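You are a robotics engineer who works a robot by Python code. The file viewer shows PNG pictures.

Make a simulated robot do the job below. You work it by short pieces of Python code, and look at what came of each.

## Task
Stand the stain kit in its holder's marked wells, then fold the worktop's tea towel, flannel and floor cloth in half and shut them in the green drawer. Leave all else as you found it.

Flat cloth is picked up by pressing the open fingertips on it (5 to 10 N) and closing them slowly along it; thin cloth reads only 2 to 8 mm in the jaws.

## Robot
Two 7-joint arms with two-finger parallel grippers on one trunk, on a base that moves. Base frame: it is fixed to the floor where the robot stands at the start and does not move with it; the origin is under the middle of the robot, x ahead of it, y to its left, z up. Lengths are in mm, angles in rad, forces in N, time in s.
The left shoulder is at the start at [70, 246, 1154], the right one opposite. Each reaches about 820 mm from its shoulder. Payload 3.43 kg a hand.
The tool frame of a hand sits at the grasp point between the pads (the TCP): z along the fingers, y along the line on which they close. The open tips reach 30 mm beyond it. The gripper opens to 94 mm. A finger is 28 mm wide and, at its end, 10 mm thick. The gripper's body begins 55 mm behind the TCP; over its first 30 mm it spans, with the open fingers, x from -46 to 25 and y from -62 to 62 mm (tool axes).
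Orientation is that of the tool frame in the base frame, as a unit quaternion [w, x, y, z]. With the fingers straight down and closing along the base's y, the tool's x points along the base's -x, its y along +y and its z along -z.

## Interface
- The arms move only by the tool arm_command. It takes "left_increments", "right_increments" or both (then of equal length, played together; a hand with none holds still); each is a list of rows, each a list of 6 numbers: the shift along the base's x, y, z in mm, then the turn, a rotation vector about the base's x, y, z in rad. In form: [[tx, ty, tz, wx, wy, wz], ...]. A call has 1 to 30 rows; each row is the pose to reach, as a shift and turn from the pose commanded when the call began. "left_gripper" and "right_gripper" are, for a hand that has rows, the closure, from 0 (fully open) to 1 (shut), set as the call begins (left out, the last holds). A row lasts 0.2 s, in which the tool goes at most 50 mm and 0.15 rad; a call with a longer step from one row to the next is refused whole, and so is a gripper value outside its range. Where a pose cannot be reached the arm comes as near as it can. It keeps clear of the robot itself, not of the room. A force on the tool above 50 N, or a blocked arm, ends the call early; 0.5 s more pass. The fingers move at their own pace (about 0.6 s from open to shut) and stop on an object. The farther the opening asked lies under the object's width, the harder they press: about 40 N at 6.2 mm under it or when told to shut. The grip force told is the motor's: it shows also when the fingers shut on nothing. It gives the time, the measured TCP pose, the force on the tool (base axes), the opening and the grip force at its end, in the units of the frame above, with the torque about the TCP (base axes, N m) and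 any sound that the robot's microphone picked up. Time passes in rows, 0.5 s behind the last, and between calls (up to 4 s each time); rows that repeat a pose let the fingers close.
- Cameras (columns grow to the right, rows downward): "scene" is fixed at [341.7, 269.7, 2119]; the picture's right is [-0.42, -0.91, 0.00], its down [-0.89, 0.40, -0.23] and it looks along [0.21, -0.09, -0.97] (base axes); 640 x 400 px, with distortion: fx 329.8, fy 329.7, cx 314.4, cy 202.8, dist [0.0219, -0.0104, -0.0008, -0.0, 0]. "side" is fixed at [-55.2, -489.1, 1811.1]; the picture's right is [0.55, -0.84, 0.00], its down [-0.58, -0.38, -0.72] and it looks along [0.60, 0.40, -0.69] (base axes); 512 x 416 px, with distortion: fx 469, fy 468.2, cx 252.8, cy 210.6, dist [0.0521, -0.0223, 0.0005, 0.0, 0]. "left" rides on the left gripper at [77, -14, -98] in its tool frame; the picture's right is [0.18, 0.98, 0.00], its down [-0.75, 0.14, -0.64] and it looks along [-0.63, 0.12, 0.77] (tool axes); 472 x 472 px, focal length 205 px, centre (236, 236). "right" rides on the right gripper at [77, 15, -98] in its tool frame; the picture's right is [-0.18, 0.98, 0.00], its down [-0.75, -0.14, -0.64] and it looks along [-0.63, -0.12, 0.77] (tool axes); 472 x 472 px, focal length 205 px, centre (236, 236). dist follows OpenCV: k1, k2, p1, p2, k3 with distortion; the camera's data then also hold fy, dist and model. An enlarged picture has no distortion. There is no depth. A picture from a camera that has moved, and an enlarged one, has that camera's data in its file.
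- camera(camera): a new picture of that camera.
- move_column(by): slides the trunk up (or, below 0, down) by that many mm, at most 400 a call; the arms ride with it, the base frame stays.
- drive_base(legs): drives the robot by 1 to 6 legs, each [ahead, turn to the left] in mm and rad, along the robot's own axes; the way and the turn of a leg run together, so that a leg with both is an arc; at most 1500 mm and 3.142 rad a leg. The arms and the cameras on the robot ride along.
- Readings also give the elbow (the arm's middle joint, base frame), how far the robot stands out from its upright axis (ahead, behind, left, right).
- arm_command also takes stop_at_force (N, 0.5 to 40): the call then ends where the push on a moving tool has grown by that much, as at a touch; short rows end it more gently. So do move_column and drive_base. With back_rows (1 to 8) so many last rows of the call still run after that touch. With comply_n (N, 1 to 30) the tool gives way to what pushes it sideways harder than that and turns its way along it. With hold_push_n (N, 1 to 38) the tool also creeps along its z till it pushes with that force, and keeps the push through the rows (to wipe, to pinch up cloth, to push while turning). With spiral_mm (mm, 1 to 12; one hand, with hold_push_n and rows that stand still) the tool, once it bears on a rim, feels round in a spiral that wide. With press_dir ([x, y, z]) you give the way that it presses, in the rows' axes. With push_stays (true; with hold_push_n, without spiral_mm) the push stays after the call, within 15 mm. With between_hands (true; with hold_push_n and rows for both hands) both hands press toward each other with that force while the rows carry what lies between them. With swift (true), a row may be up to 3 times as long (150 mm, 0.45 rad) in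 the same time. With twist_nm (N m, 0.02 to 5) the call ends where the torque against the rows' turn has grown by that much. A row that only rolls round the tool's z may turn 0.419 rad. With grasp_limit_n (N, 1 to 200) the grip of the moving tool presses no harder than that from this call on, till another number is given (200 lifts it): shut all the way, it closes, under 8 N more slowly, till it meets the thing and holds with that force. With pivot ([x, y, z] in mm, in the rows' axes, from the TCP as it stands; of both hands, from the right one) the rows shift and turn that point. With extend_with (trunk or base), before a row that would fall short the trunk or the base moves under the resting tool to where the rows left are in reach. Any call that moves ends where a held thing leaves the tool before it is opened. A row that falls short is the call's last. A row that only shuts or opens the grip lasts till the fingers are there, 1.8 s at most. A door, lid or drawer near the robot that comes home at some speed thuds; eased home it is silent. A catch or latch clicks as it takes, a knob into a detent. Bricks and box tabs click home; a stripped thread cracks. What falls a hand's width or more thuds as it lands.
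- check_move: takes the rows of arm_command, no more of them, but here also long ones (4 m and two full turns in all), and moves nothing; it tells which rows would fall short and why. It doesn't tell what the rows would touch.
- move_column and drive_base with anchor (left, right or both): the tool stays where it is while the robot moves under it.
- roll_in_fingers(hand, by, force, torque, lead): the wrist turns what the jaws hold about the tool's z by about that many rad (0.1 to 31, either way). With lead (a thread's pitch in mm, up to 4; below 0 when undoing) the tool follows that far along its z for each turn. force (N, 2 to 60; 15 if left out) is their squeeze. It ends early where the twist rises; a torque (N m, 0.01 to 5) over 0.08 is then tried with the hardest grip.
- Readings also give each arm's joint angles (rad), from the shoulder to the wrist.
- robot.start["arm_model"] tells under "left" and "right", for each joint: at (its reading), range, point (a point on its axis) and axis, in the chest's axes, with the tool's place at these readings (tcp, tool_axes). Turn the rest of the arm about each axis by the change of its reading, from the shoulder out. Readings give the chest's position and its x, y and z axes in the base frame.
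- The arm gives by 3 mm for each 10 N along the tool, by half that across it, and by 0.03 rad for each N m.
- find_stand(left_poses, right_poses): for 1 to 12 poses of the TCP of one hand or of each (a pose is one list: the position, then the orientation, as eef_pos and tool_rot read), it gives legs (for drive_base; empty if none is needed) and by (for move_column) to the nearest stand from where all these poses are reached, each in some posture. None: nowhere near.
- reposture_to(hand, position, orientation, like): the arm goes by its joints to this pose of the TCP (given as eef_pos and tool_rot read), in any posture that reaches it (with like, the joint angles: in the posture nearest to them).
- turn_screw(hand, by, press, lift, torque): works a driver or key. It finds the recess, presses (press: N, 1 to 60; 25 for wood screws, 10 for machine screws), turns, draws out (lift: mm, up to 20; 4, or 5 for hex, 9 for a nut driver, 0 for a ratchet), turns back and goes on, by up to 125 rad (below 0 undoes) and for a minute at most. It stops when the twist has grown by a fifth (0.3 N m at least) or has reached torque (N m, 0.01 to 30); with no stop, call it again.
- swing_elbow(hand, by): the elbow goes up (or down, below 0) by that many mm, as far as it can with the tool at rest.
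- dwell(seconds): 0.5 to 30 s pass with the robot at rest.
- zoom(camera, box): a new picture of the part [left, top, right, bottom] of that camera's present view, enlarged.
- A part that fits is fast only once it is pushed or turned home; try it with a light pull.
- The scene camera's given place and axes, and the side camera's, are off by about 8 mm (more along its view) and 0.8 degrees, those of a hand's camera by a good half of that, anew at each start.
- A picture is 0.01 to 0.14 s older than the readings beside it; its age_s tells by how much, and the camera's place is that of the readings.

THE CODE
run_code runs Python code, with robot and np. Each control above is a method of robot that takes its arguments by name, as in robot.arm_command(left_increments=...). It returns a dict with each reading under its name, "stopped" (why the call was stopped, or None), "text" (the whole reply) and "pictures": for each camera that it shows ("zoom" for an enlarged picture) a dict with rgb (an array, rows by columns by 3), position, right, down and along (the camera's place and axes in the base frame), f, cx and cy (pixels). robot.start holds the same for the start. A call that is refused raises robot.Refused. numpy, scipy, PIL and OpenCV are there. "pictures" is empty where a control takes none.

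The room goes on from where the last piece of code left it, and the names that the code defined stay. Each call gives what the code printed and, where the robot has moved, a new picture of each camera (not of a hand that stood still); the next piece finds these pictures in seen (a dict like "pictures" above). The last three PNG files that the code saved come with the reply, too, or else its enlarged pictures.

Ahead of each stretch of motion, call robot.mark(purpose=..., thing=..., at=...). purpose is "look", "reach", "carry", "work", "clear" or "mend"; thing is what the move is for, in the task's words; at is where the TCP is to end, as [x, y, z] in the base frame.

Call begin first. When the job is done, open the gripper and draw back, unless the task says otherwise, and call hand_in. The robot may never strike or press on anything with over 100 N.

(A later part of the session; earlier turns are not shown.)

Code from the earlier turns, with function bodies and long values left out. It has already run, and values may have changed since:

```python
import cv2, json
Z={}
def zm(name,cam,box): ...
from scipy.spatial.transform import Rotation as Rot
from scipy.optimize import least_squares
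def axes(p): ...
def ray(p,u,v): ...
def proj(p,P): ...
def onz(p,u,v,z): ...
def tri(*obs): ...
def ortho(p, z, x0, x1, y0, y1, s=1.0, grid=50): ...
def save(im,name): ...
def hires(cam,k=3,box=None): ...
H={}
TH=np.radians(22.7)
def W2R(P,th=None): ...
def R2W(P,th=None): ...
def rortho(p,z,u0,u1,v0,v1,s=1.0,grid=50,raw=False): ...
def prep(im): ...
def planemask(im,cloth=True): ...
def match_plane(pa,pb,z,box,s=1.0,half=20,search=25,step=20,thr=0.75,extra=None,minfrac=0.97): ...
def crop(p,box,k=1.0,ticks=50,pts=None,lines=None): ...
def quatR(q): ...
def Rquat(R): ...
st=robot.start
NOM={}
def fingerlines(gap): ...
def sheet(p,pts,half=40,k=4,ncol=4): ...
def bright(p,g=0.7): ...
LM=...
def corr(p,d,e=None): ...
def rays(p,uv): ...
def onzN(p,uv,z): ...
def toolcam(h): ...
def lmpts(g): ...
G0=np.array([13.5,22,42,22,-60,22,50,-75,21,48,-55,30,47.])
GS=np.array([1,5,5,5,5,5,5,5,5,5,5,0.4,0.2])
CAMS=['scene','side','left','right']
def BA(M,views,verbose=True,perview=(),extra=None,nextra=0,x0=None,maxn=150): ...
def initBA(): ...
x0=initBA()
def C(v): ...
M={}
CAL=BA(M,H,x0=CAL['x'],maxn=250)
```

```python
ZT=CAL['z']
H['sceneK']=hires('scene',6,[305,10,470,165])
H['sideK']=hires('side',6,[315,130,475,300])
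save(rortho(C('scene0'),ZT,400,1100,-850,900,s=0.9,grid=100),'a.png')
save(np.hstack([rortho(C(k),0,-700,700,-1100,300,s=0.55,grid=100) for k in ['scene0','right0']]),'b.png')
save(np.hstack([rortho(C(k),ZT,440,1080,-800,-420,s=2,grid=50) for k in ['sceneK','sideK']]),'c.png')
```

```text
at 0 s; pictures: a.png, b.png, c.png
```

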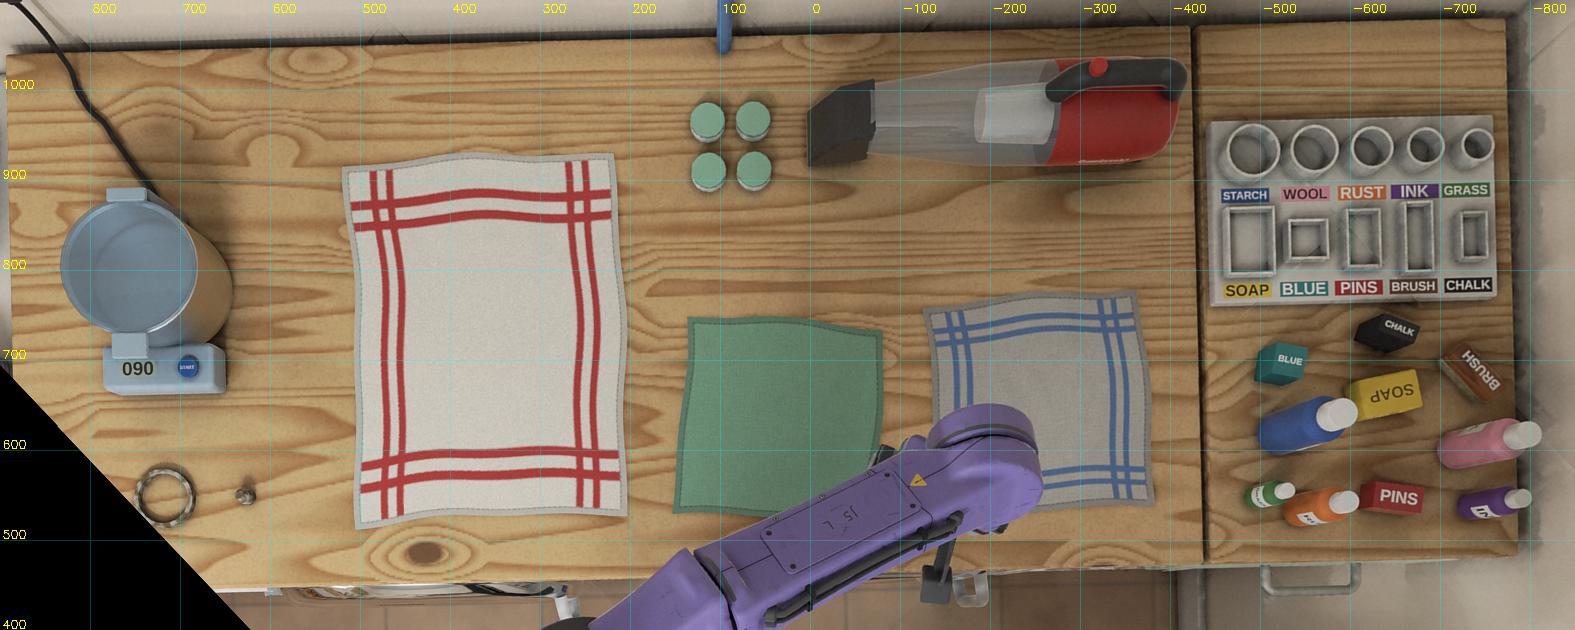

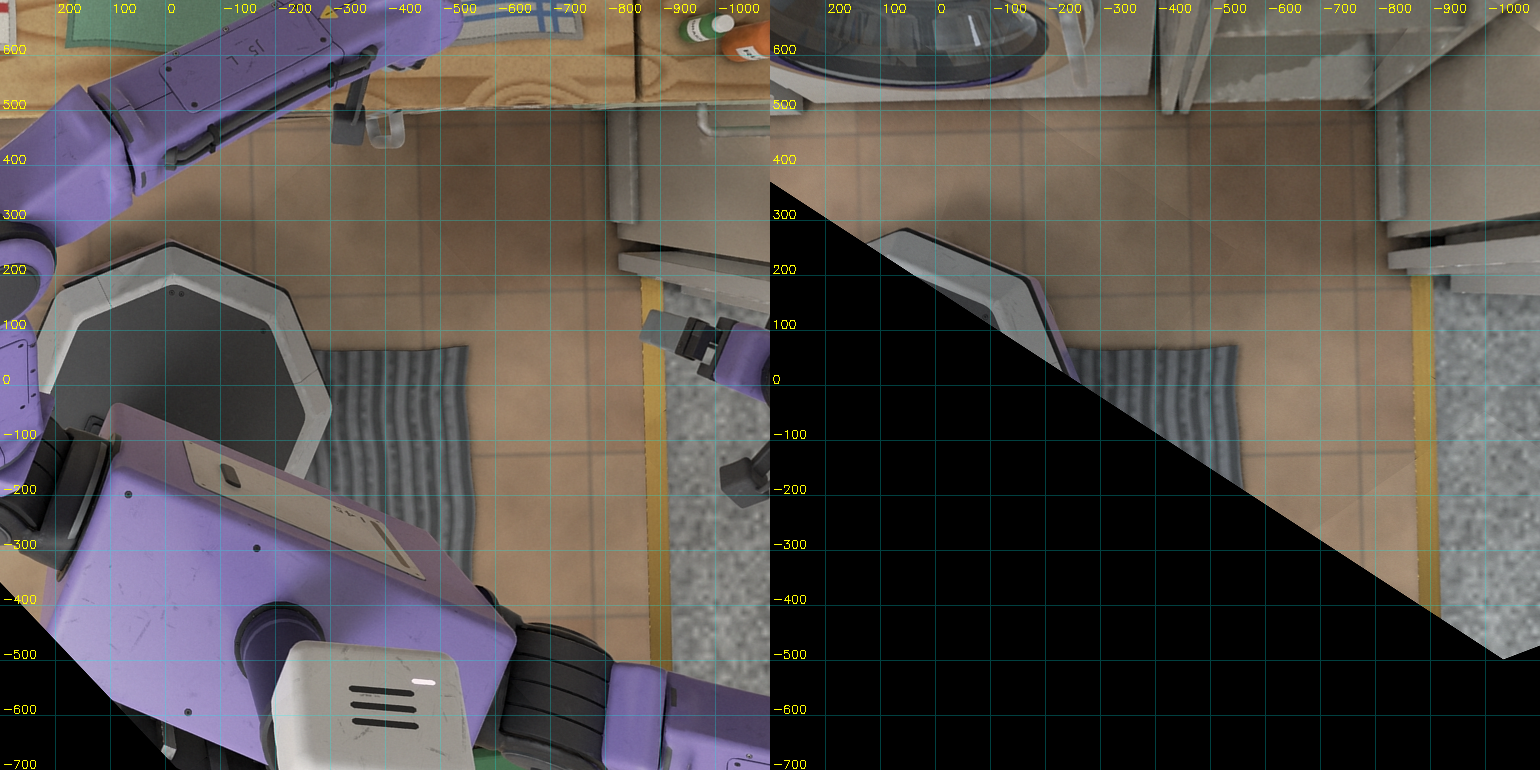

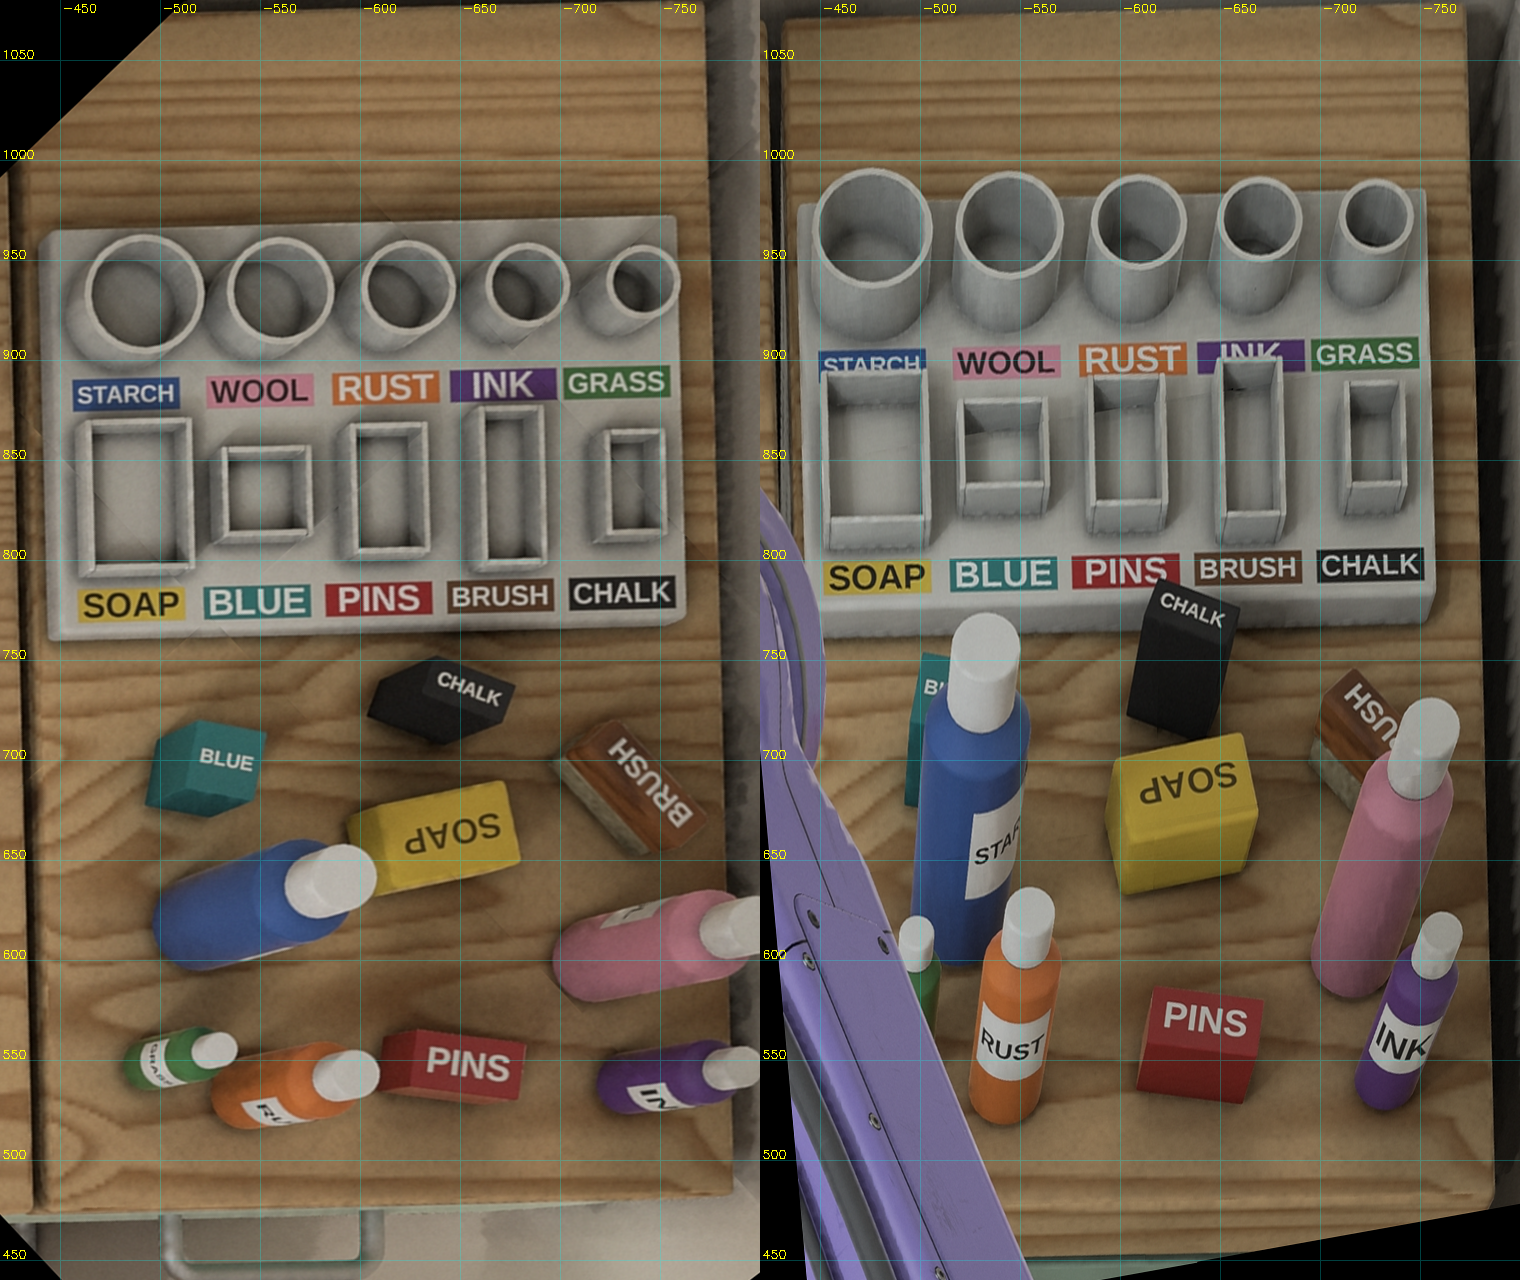

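```python
TH_old=TH
def o2p(k,px,py,off=0):
    P=R2W([1080-py/2,-420-(px-off)/2,ZT],TH_old); return proj(C(k),P)[0]
TH=np.radians(24.1)
def T2(a,b):
    X,e=tri((C('sceneK'),*o2p('sceneK',*a)),(C('sideK'),*o2p('sideK',*b,760))); return W2R(X),e[0]
for n,a,b in [('w starch',(144,294),(873,227)),('w wool',(280,291),(1010,223)),('w rust',(408,287),(1139,221)),('w ink',(527,284),(1260,218)),('w grass',(643,280),(1376,216)),
  ('cap starch',(345,876),(986,647)),('cap rust',(355,1074),(1029,912)),('cap grass',(221,1049),(917,933)),
  ('soap well FL',(88,571),(823,521)),('soap well BR',(192,418),(926,368)),('brush well FL',(481,565),(1220,516)),('brush well BR',(545,405),(1282,357)),('chalk well FL',(611,535),(1346,486)),('chalk well BR',(664,429),(1404,380)),
  ('plate BR',(675,215),(1425,189)),('plate FR',(686,617),(1436,590)),('label WOOL TL',(206,377),(952,349)),
  ('chalk TL',(436,657),(1158,578)),('chalk TR',(516,684),(1241,606)),('soap TR',(505,781),(1243,733)),('soap BR',(521,861),(1258,812)),('pins TL',(417,1030),(1154,987)),('pins TR',(527,1043),(1264,1000)),('blue TL',(198,720),(923,653)),('brush T',(614,719),(1355,669))]:
    print(n,*T2(a,b))
for n,a,b in [('wool',(420,69),(440,146)),('ink',(477,122),(467,260))]:
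    pa=corr(Z['scene_items'],CAL['D']['scene']);pb=corr(Z['side_items'],CAL['D']['side'])
    X,e=tri((pa,*a),(pb,*b));print(n,W2R(X),e)
print(H['sceneK']['rgb'].shape,H['sideK']['rgb'].shape)
save(crop(bright(H['sceneK'],0.8),[0,80,1000,860],1.5,ticks=50),'a.png');save(crop(bright(H['sideK'],0.8),[0,100,850,950],1.5,ticks=50),'b.png')
```

```text
w starch [ 906.  -496.6  943.6] 0.4
w wool [ 905.7 -562.3  944.1] 0.4
w rust [ 906.2 -624.5  943.5] 0.1
w ink [ 906.4 -682.6  943.2] 0.3
w grass [ 907.  -738.8  942.8] 0.1
cap starch [ 605.9 -533.8 1031.8] 0.4
cap rust [ 519.9 -554.3 1002. ] 0.1
cap grass [ 535.4 -506.4  977. ] 0.1
soap well FL [ 774.5 -469.7  936.1] 0.3
soap well BR [ 847.7 -521.7  936.3] 0.2
brush well FL [ 773.  -662.   935.5] 0.3
brush well BR [ 850.1 -694.5  935.4] 0.3
chalk well FL [ 785.2 -723.7  937. ] 0.6
chalk well BR [ 837.2 -753.   935.2] 0.1
plate BR [ 947.5 -770.7  922. ] 0.1
plate FR [ 748.5 -770.6  923.2] 0.3
label WOOL TL [ 872.4 -536.   923.7] 0.0
chalk TL [ 723.8 -627.3  953.1] 0.1
chalk TR [ 710.2 -666.4  952.3] 0.2
soap TR [ 667.  -670.5  936.2] 0.1
soap BR [ 627.5 -676.6  937.3] 0.1
pins TL [ 546.5 -625.   935. ] 0.2
pins TR [ 538.8 -678.2  935.3] 0.3
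blue TL [ 697.8 -515.5  946.9] 0.0
brush T [ 696.2 -725.   936.2] 0.6
wool [ 581.8 -728.5 1017.2] [0.2, 0.2]
ink [ 520.9 -743.6  987.1] [0.4, 0.4]
(925, 994, 3) (1018, 953, 3)
at 0 s; pictures: a.png, b.png
```

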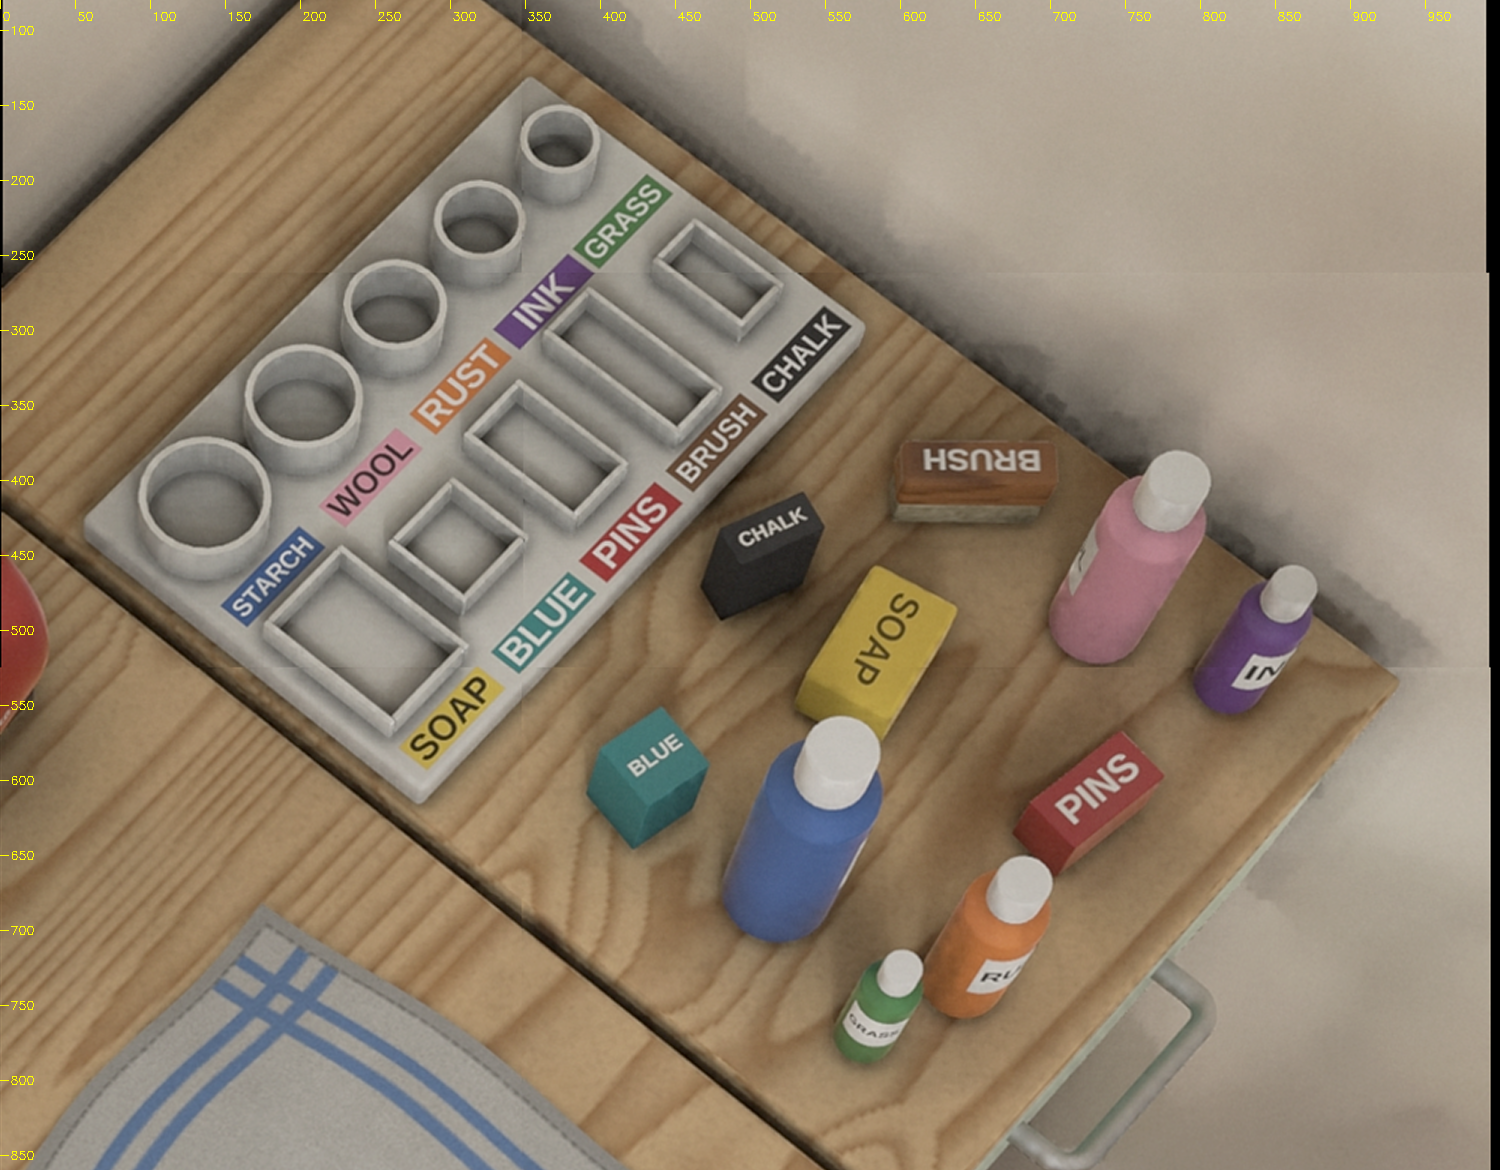

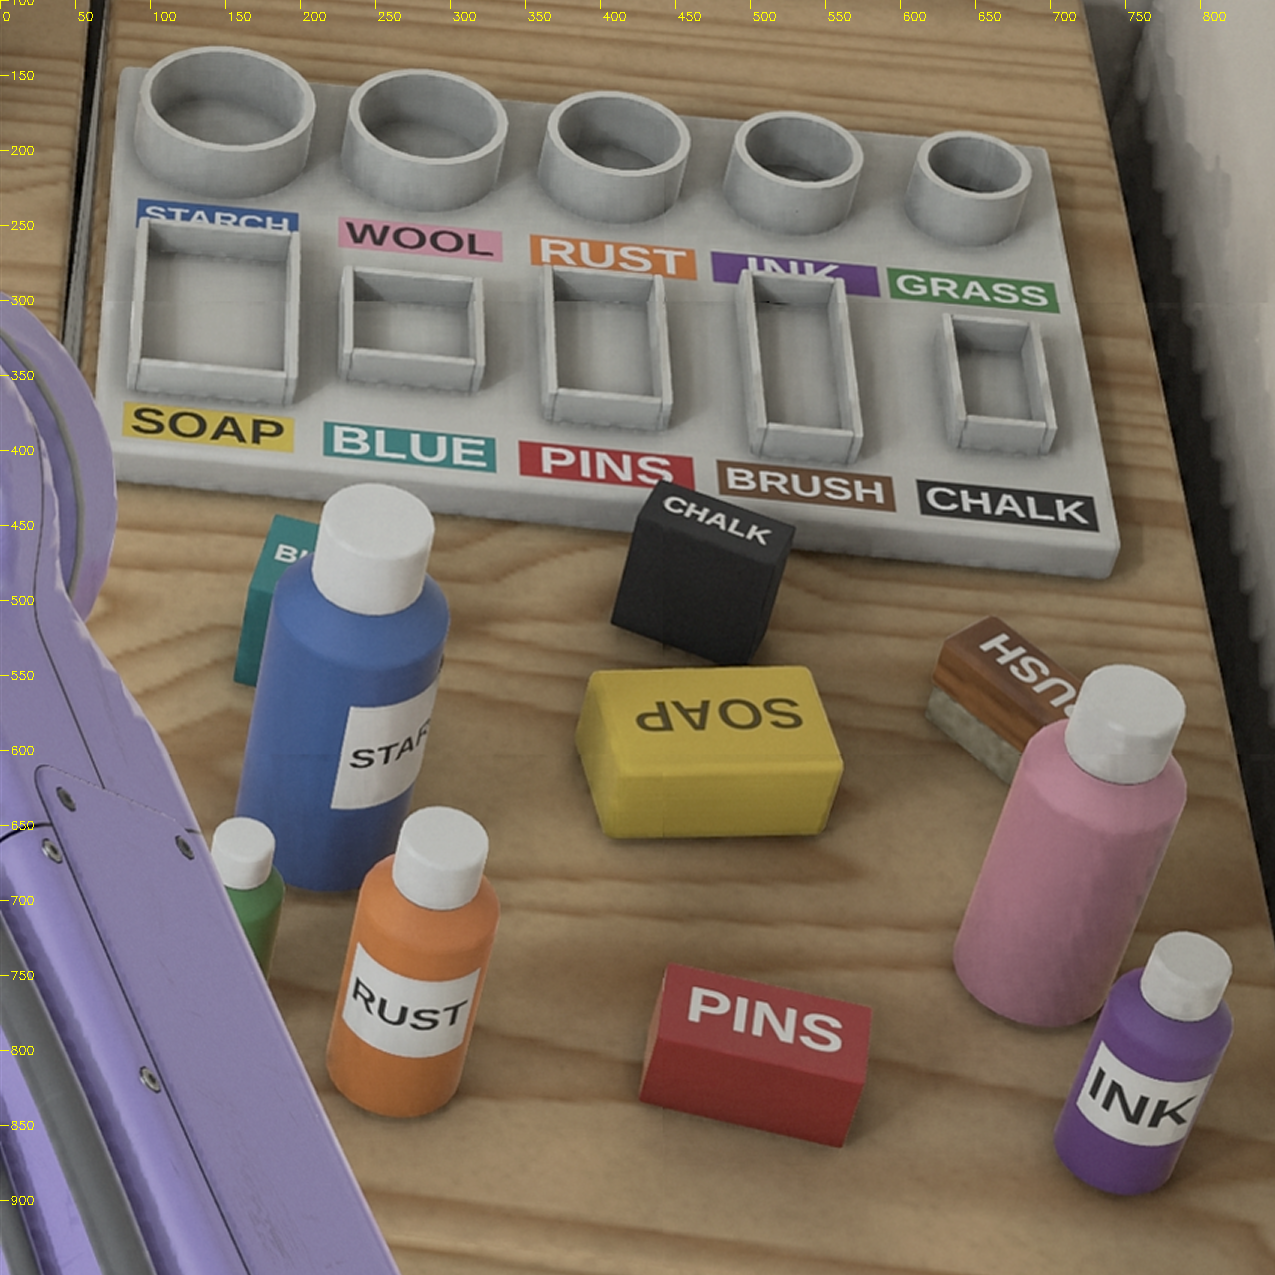

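```python
save(np.vstack([rortho(C(k),943.5,870,945,-775,-460,s=5,grid=10) for k in ['sceneK','sideK']]),'a.png')
save(np.vstack([rortho(C(k),935.7,762,862,-775,-460,s=5,grid=10) for k in ['sceneK','sideK']]),'b.png')
```

```text
at 0 s; pictures: a.png, b.png
```

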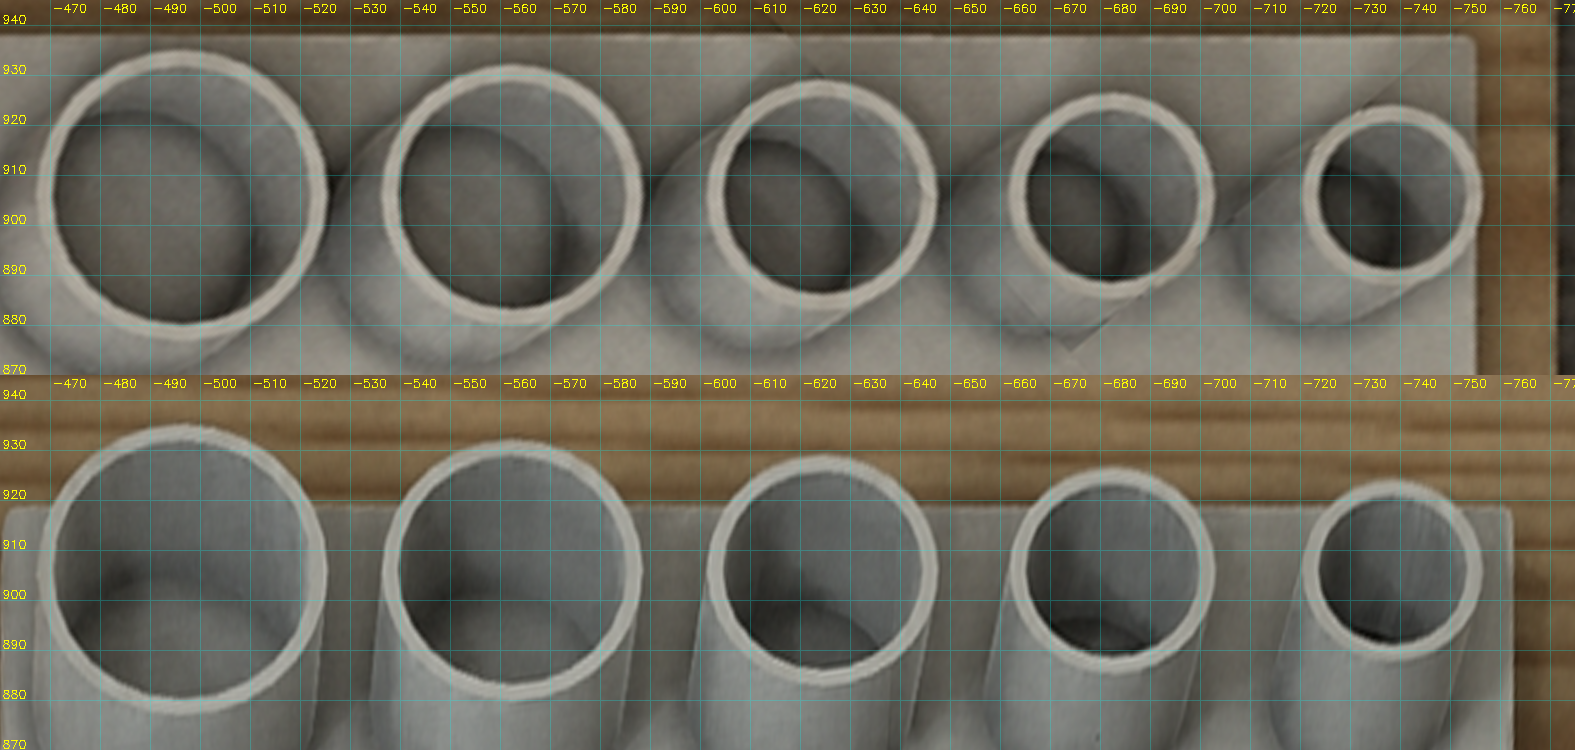

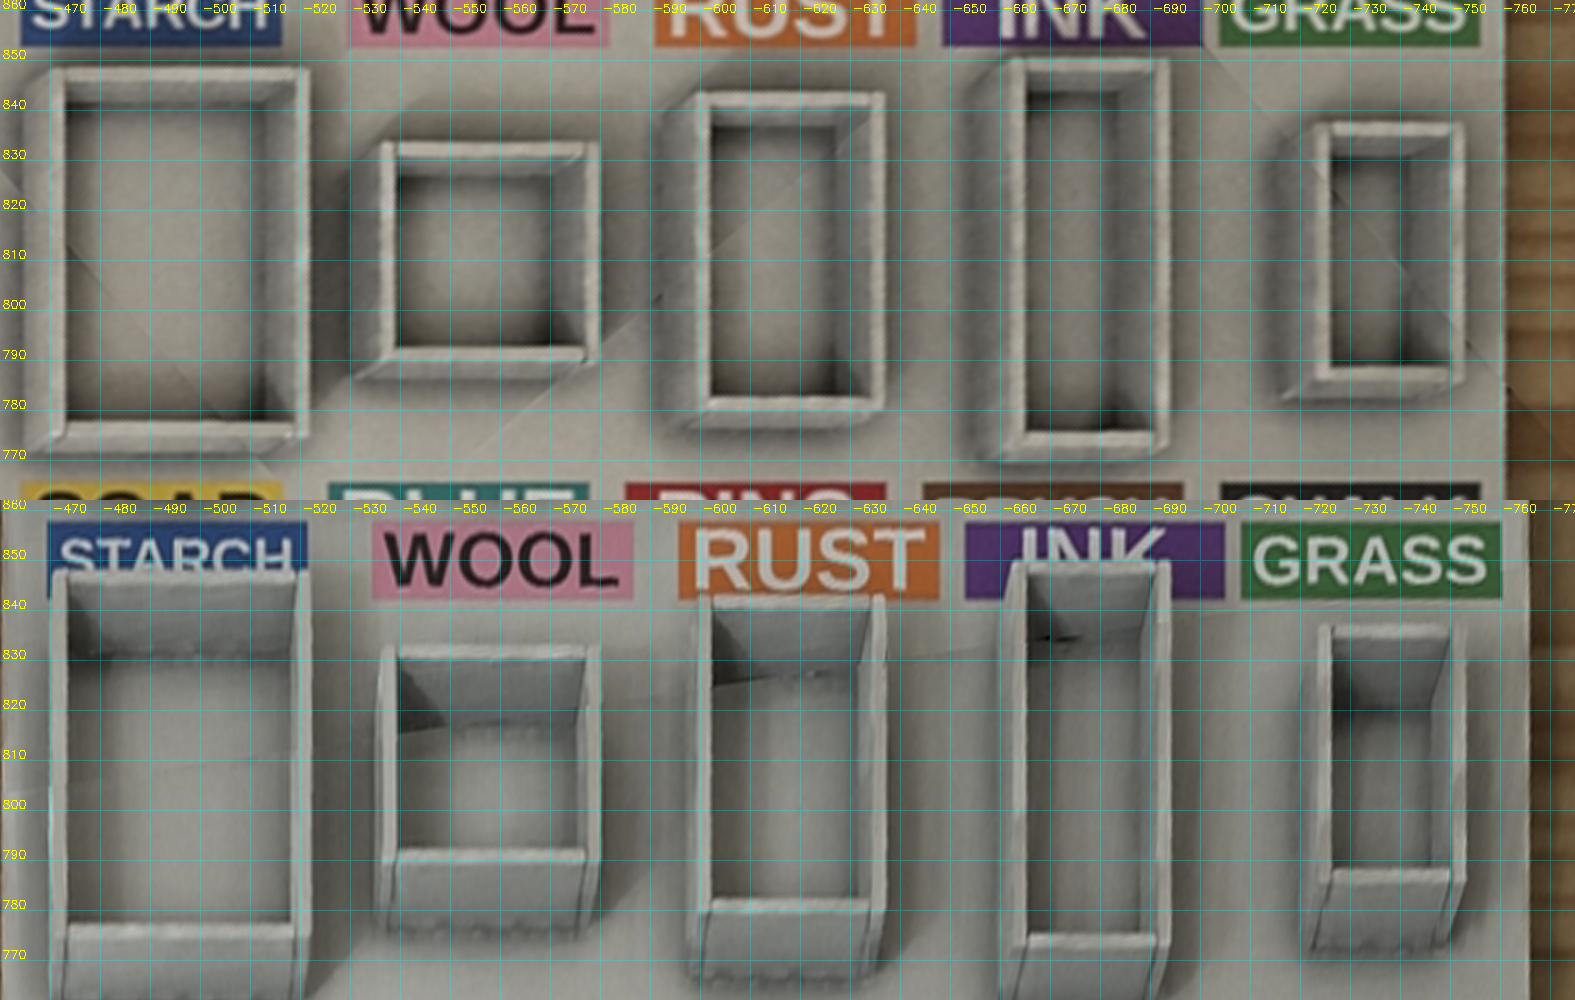

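```python
WELL={'starch':(906,-496.5,52),'wool':(906,-562.4,46),'rust':(906,-624.5,40),'ink':(906,-682.6,35),'grass':(906,-738.7,30),
      'soap':(811.5,-496,67.5,46),'blue':(811.5,-558,38,38),'pins':(811.5,-618,58,31.5),'brush':(811.5,-678,72,26),'chalk':(811.5,-738,46,24)}
def patch(k,z,u,v,half=40,s=5,grid=10): return rortho(bright(C(k),0.7),z,u-half,u+half,v-half,v+half,s=s,grid=grid)
items=[('chalk',952.7,710,-645),('soap',936.5,645,-645),('pins',935.2,530,-650),('blue',946.9,680,-530),('brush',936,665,-735)]
save(np.vstack([np.hstack([patch(k,z,u,v,s=4) for n,z,u,v in items]) for k in ['sceneK','sideK']]),'a.png')
BOT={'starch':[605.9,-533.8,48,1031.8,30],'wool':[581.8,-728.5,42,1017.2,26],'rust':[519.9,-554.3,36,1002,22],'ink':[520.9,-743.6,31,987.1,19],'grass':[535.4,-506.4,26,977,16]}
def circ(u,v,z,d,n=48):
    a=np.linspace(0,2*np.pi,n); return R2W(np.c_[u+d/2*np.cos(a),v+d/2*np.sin(a),np.full(n,z)])
def botlines(b):
    u,v,d,zt,dc=b; h=zt-ZT
    return [circ(u,v,ZT+2,d),circ(u,v,ZT+0.75*h,d),circ(u,v,zt,dc),circ(u,v,ZT+0.84*h,dc)]
for k,n,bx in [('sceneK','b.png',[450,350,900,820]),('sideK','c.png',[120,400,850,920])]:
    save(crop(bright(H[k],0.8),bx,2.4 if k=='sceneK' else 2,lines=[proj(C(k),l) for b in BOT.values() for l in botlines(b)]),n)
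```

```text
at 0 s; pictures: a.png, b.png, c.png
```

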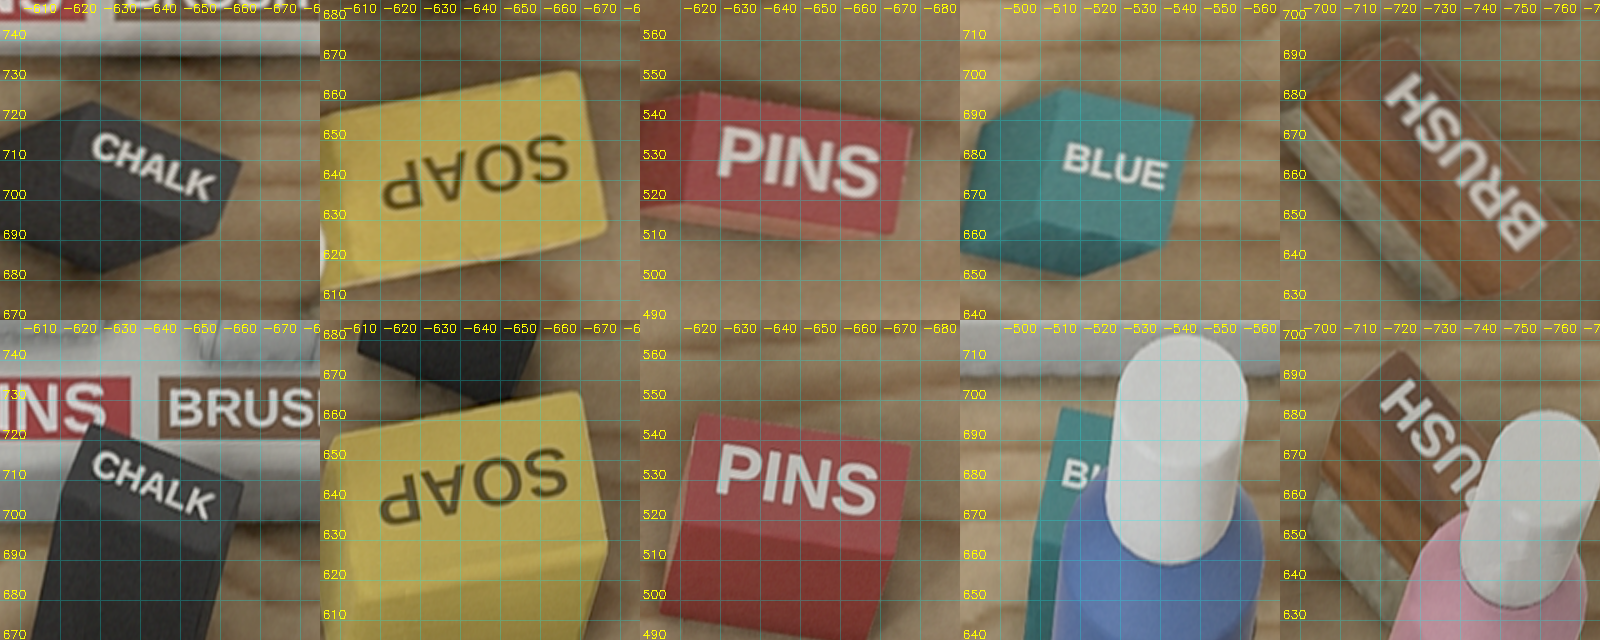

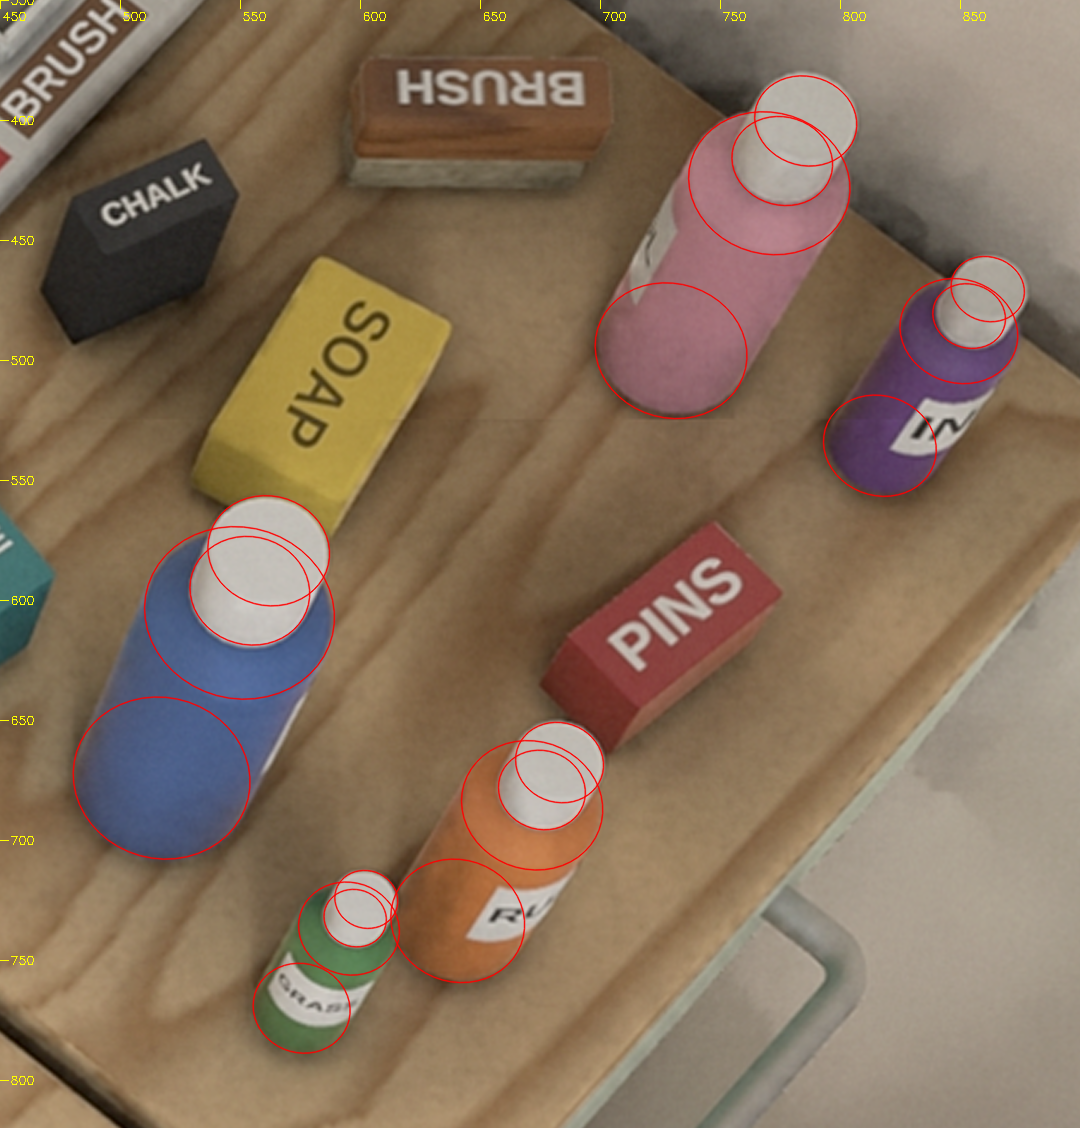

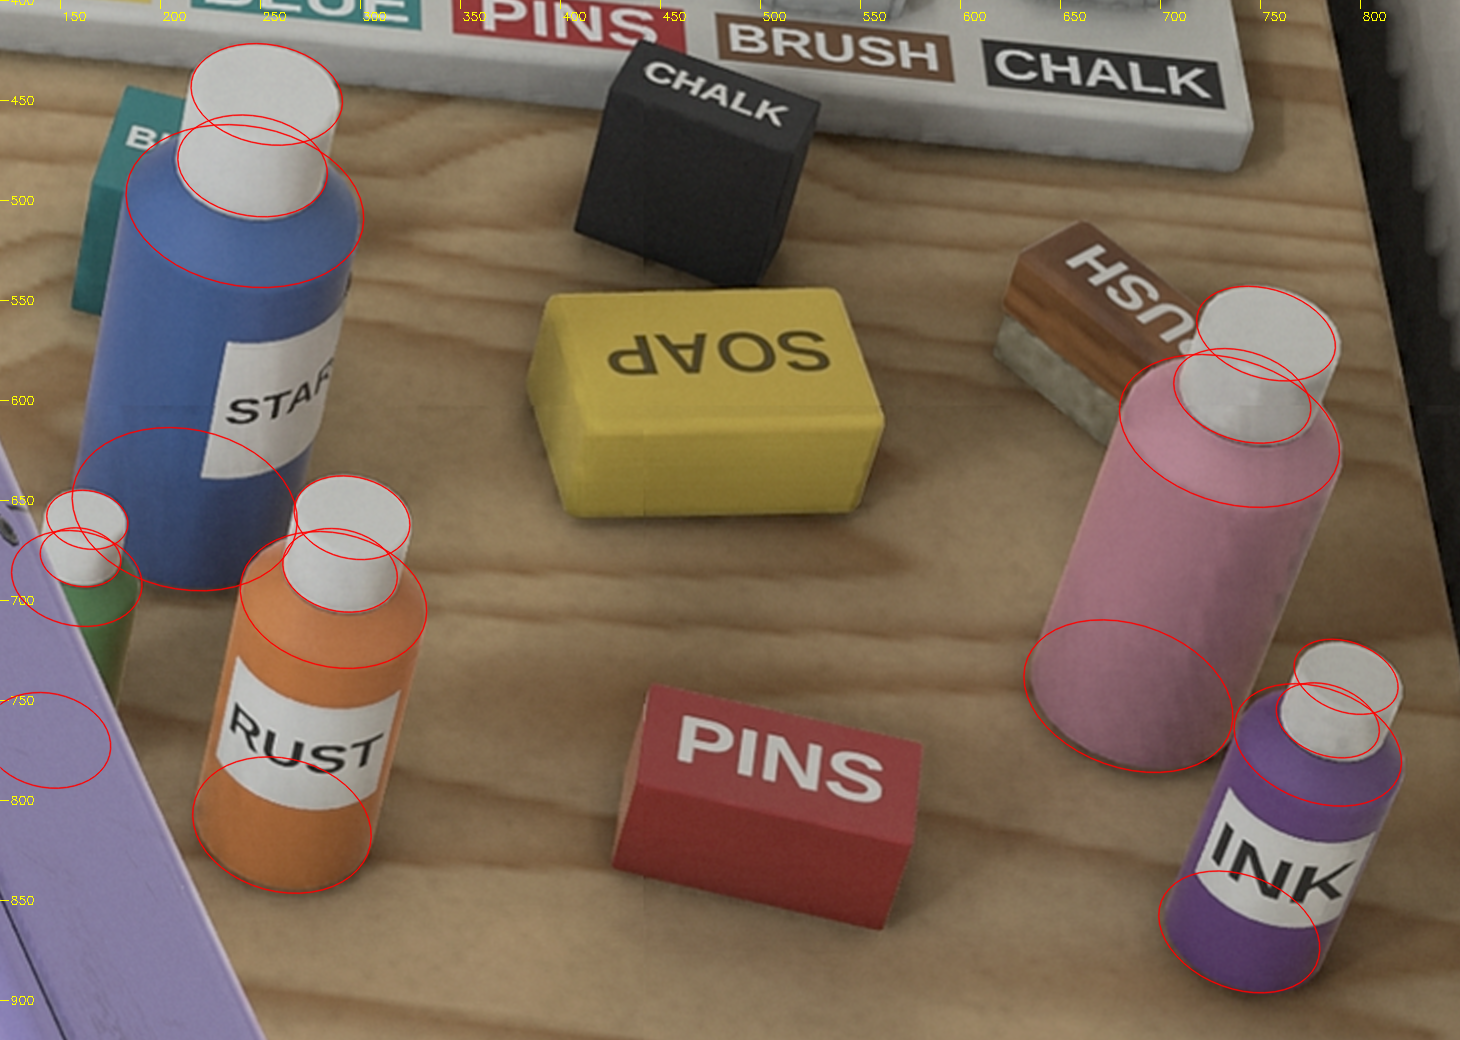

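```python
BOX={'chalk':[708.1,-643.3,67.9,42,20,952.7],'soap':[641.8,-642.3,100.6,63.5,42,936.5],'pins':[529.1,-649.5,81.1,54,27.5,935.2],'blue':[678.1,-528.7,78.8,34,34,946.9],'brush':[664.2,-739.6,41.3,68,22,936.5]}
def boxlines(b,z0=None):
    u,v,a,l,w,zt=b; z0=ZT if z0 is None else z0; a=np.radians(a); e1=np.array([np.cos(a),np.sin(a)]);e2=np.array([-np.sin(a),np.cos(a)])
    c=[np.array([u,v])+sx*l/2*e1+sy*w/2*e2 for sx,sy in[(1,1),(1,-1),(-1,-1),(-1,1),(1,1)]]
    L=[R2W(np.c_[c,np.full(5,zt)]),R2W(np.c_[c,np.full(5,z0)])]
    return L+[R2W(np.array([[*q,zt],[*q,z0]])) for q in c[:4]]
a=crop(bright(H['sceneK'],0.7),[370,350,800,680],2.4,lines=[proj(C('sceneK'),l) for b in BOX.values() for l in boxlines(b)])
b=crop(bright(H['sideK'],0.7),[120,400,780,880],1.65,lines=[proj(C('sideK'),l) for b in BOX.values() for l in boxlines(b)])
save(np.hstack([a[:790],b[:790]]),'a.png')
AM=robot.start['arm_model']
AMn={h:dict(at=np.array(AM[h]['at']),P=np.array(AM[h]['point']),A=np.array(AM[h]['axis'])/np.linalg.norm(AM[h]['axis'],axis=1,keepdims=True),tcp=np.array(AM[h]['tcp']),R=np.array(AM[h]['tool_axes']).T,lim=np.array(AM[h]['range'])) for h in AM}
def rodr(a,t):
    K=np.array([[0,-a[2],a[1]],[a[2],0,-a[0]],[-a[1],a[0],0]]); return np.eye(3)+np.sin(t)*K+(1-np.cos(t))*K@K
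def fk(h,q):
    m=AMn[h]; R=np.eye(3); t=np.zeros(3); Ps=[];As=[]
    for i in range(7):
        Ps.append(R@m['P'][i]+t); As.append(R@m['A'][i])
        Ri=rodr(m['A'][i],q[i]-m['at'][i]); t=R@(m['P'][i]-Ri@m['P'][i])+t; R=R@Ri
    return R@m['tcp']+t,R@m['R'],np.array(Ps),np.array(As)
ch=np.array(st['chest position'])
def sph(p,c,r):
    o=np.array(p['position']); d=c-o; d/=np.linalg.norm(d); e1=np.cross(d,[0.3,0.5,0.1]);e1/=np.linalg.norm(e1);e2=np.cross(d,e1)
    a=np.linspace(0,2*np.pi,40); return proj(p,c+r*(np.outer(np.cos(a),e1)+np.outer(np.sin(a),e2)))
for k,n,bx,s in [('scene0','b.png',[1050,550,2541,1588],1.0),('side0','c.png',[0,200,1300,1248],1.0)]:
    p=C(k); ls=[]
    for h in ['left','right']:
        tcp,R,Ps,As=fk(h,st[h+'_joint angles']); Ps=Ps+ch; tcp=tcp+ch
        ls.append((proj(p,np.vstack([Ps[[1,3,5]],tcp])),(255,0,0)))
        for j,r in [(1,80),(3,70),(5,50),(5,75),(6,50)]: ls.append((sph(p,Ps[j],r),(255,255,0)))
        ls.append((proj(p,[Ps[5],Ps[5]+80*As[5]]),(0,255,0))); ls.append((proj(p,[Ps[5],Ps[5]-80*As[5]]),(0,0,255)))
        for z in (-55,-85,-115):
            ls.append((proj(p,np.array([[25,-62,z],[25,62,z],[-46,62,z],[-46,-62,z],[25,-62,z]])@R.T+tcp),(0,255,255)))
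        ls.append((sph(p,tcp+R@NOM[h][0],25),(255,128,0)))
    save(crop(H[k],bx,s,ticks=100,lines=ls),n)
```

```text
at 0 s; pictures: b.png, c.png
```

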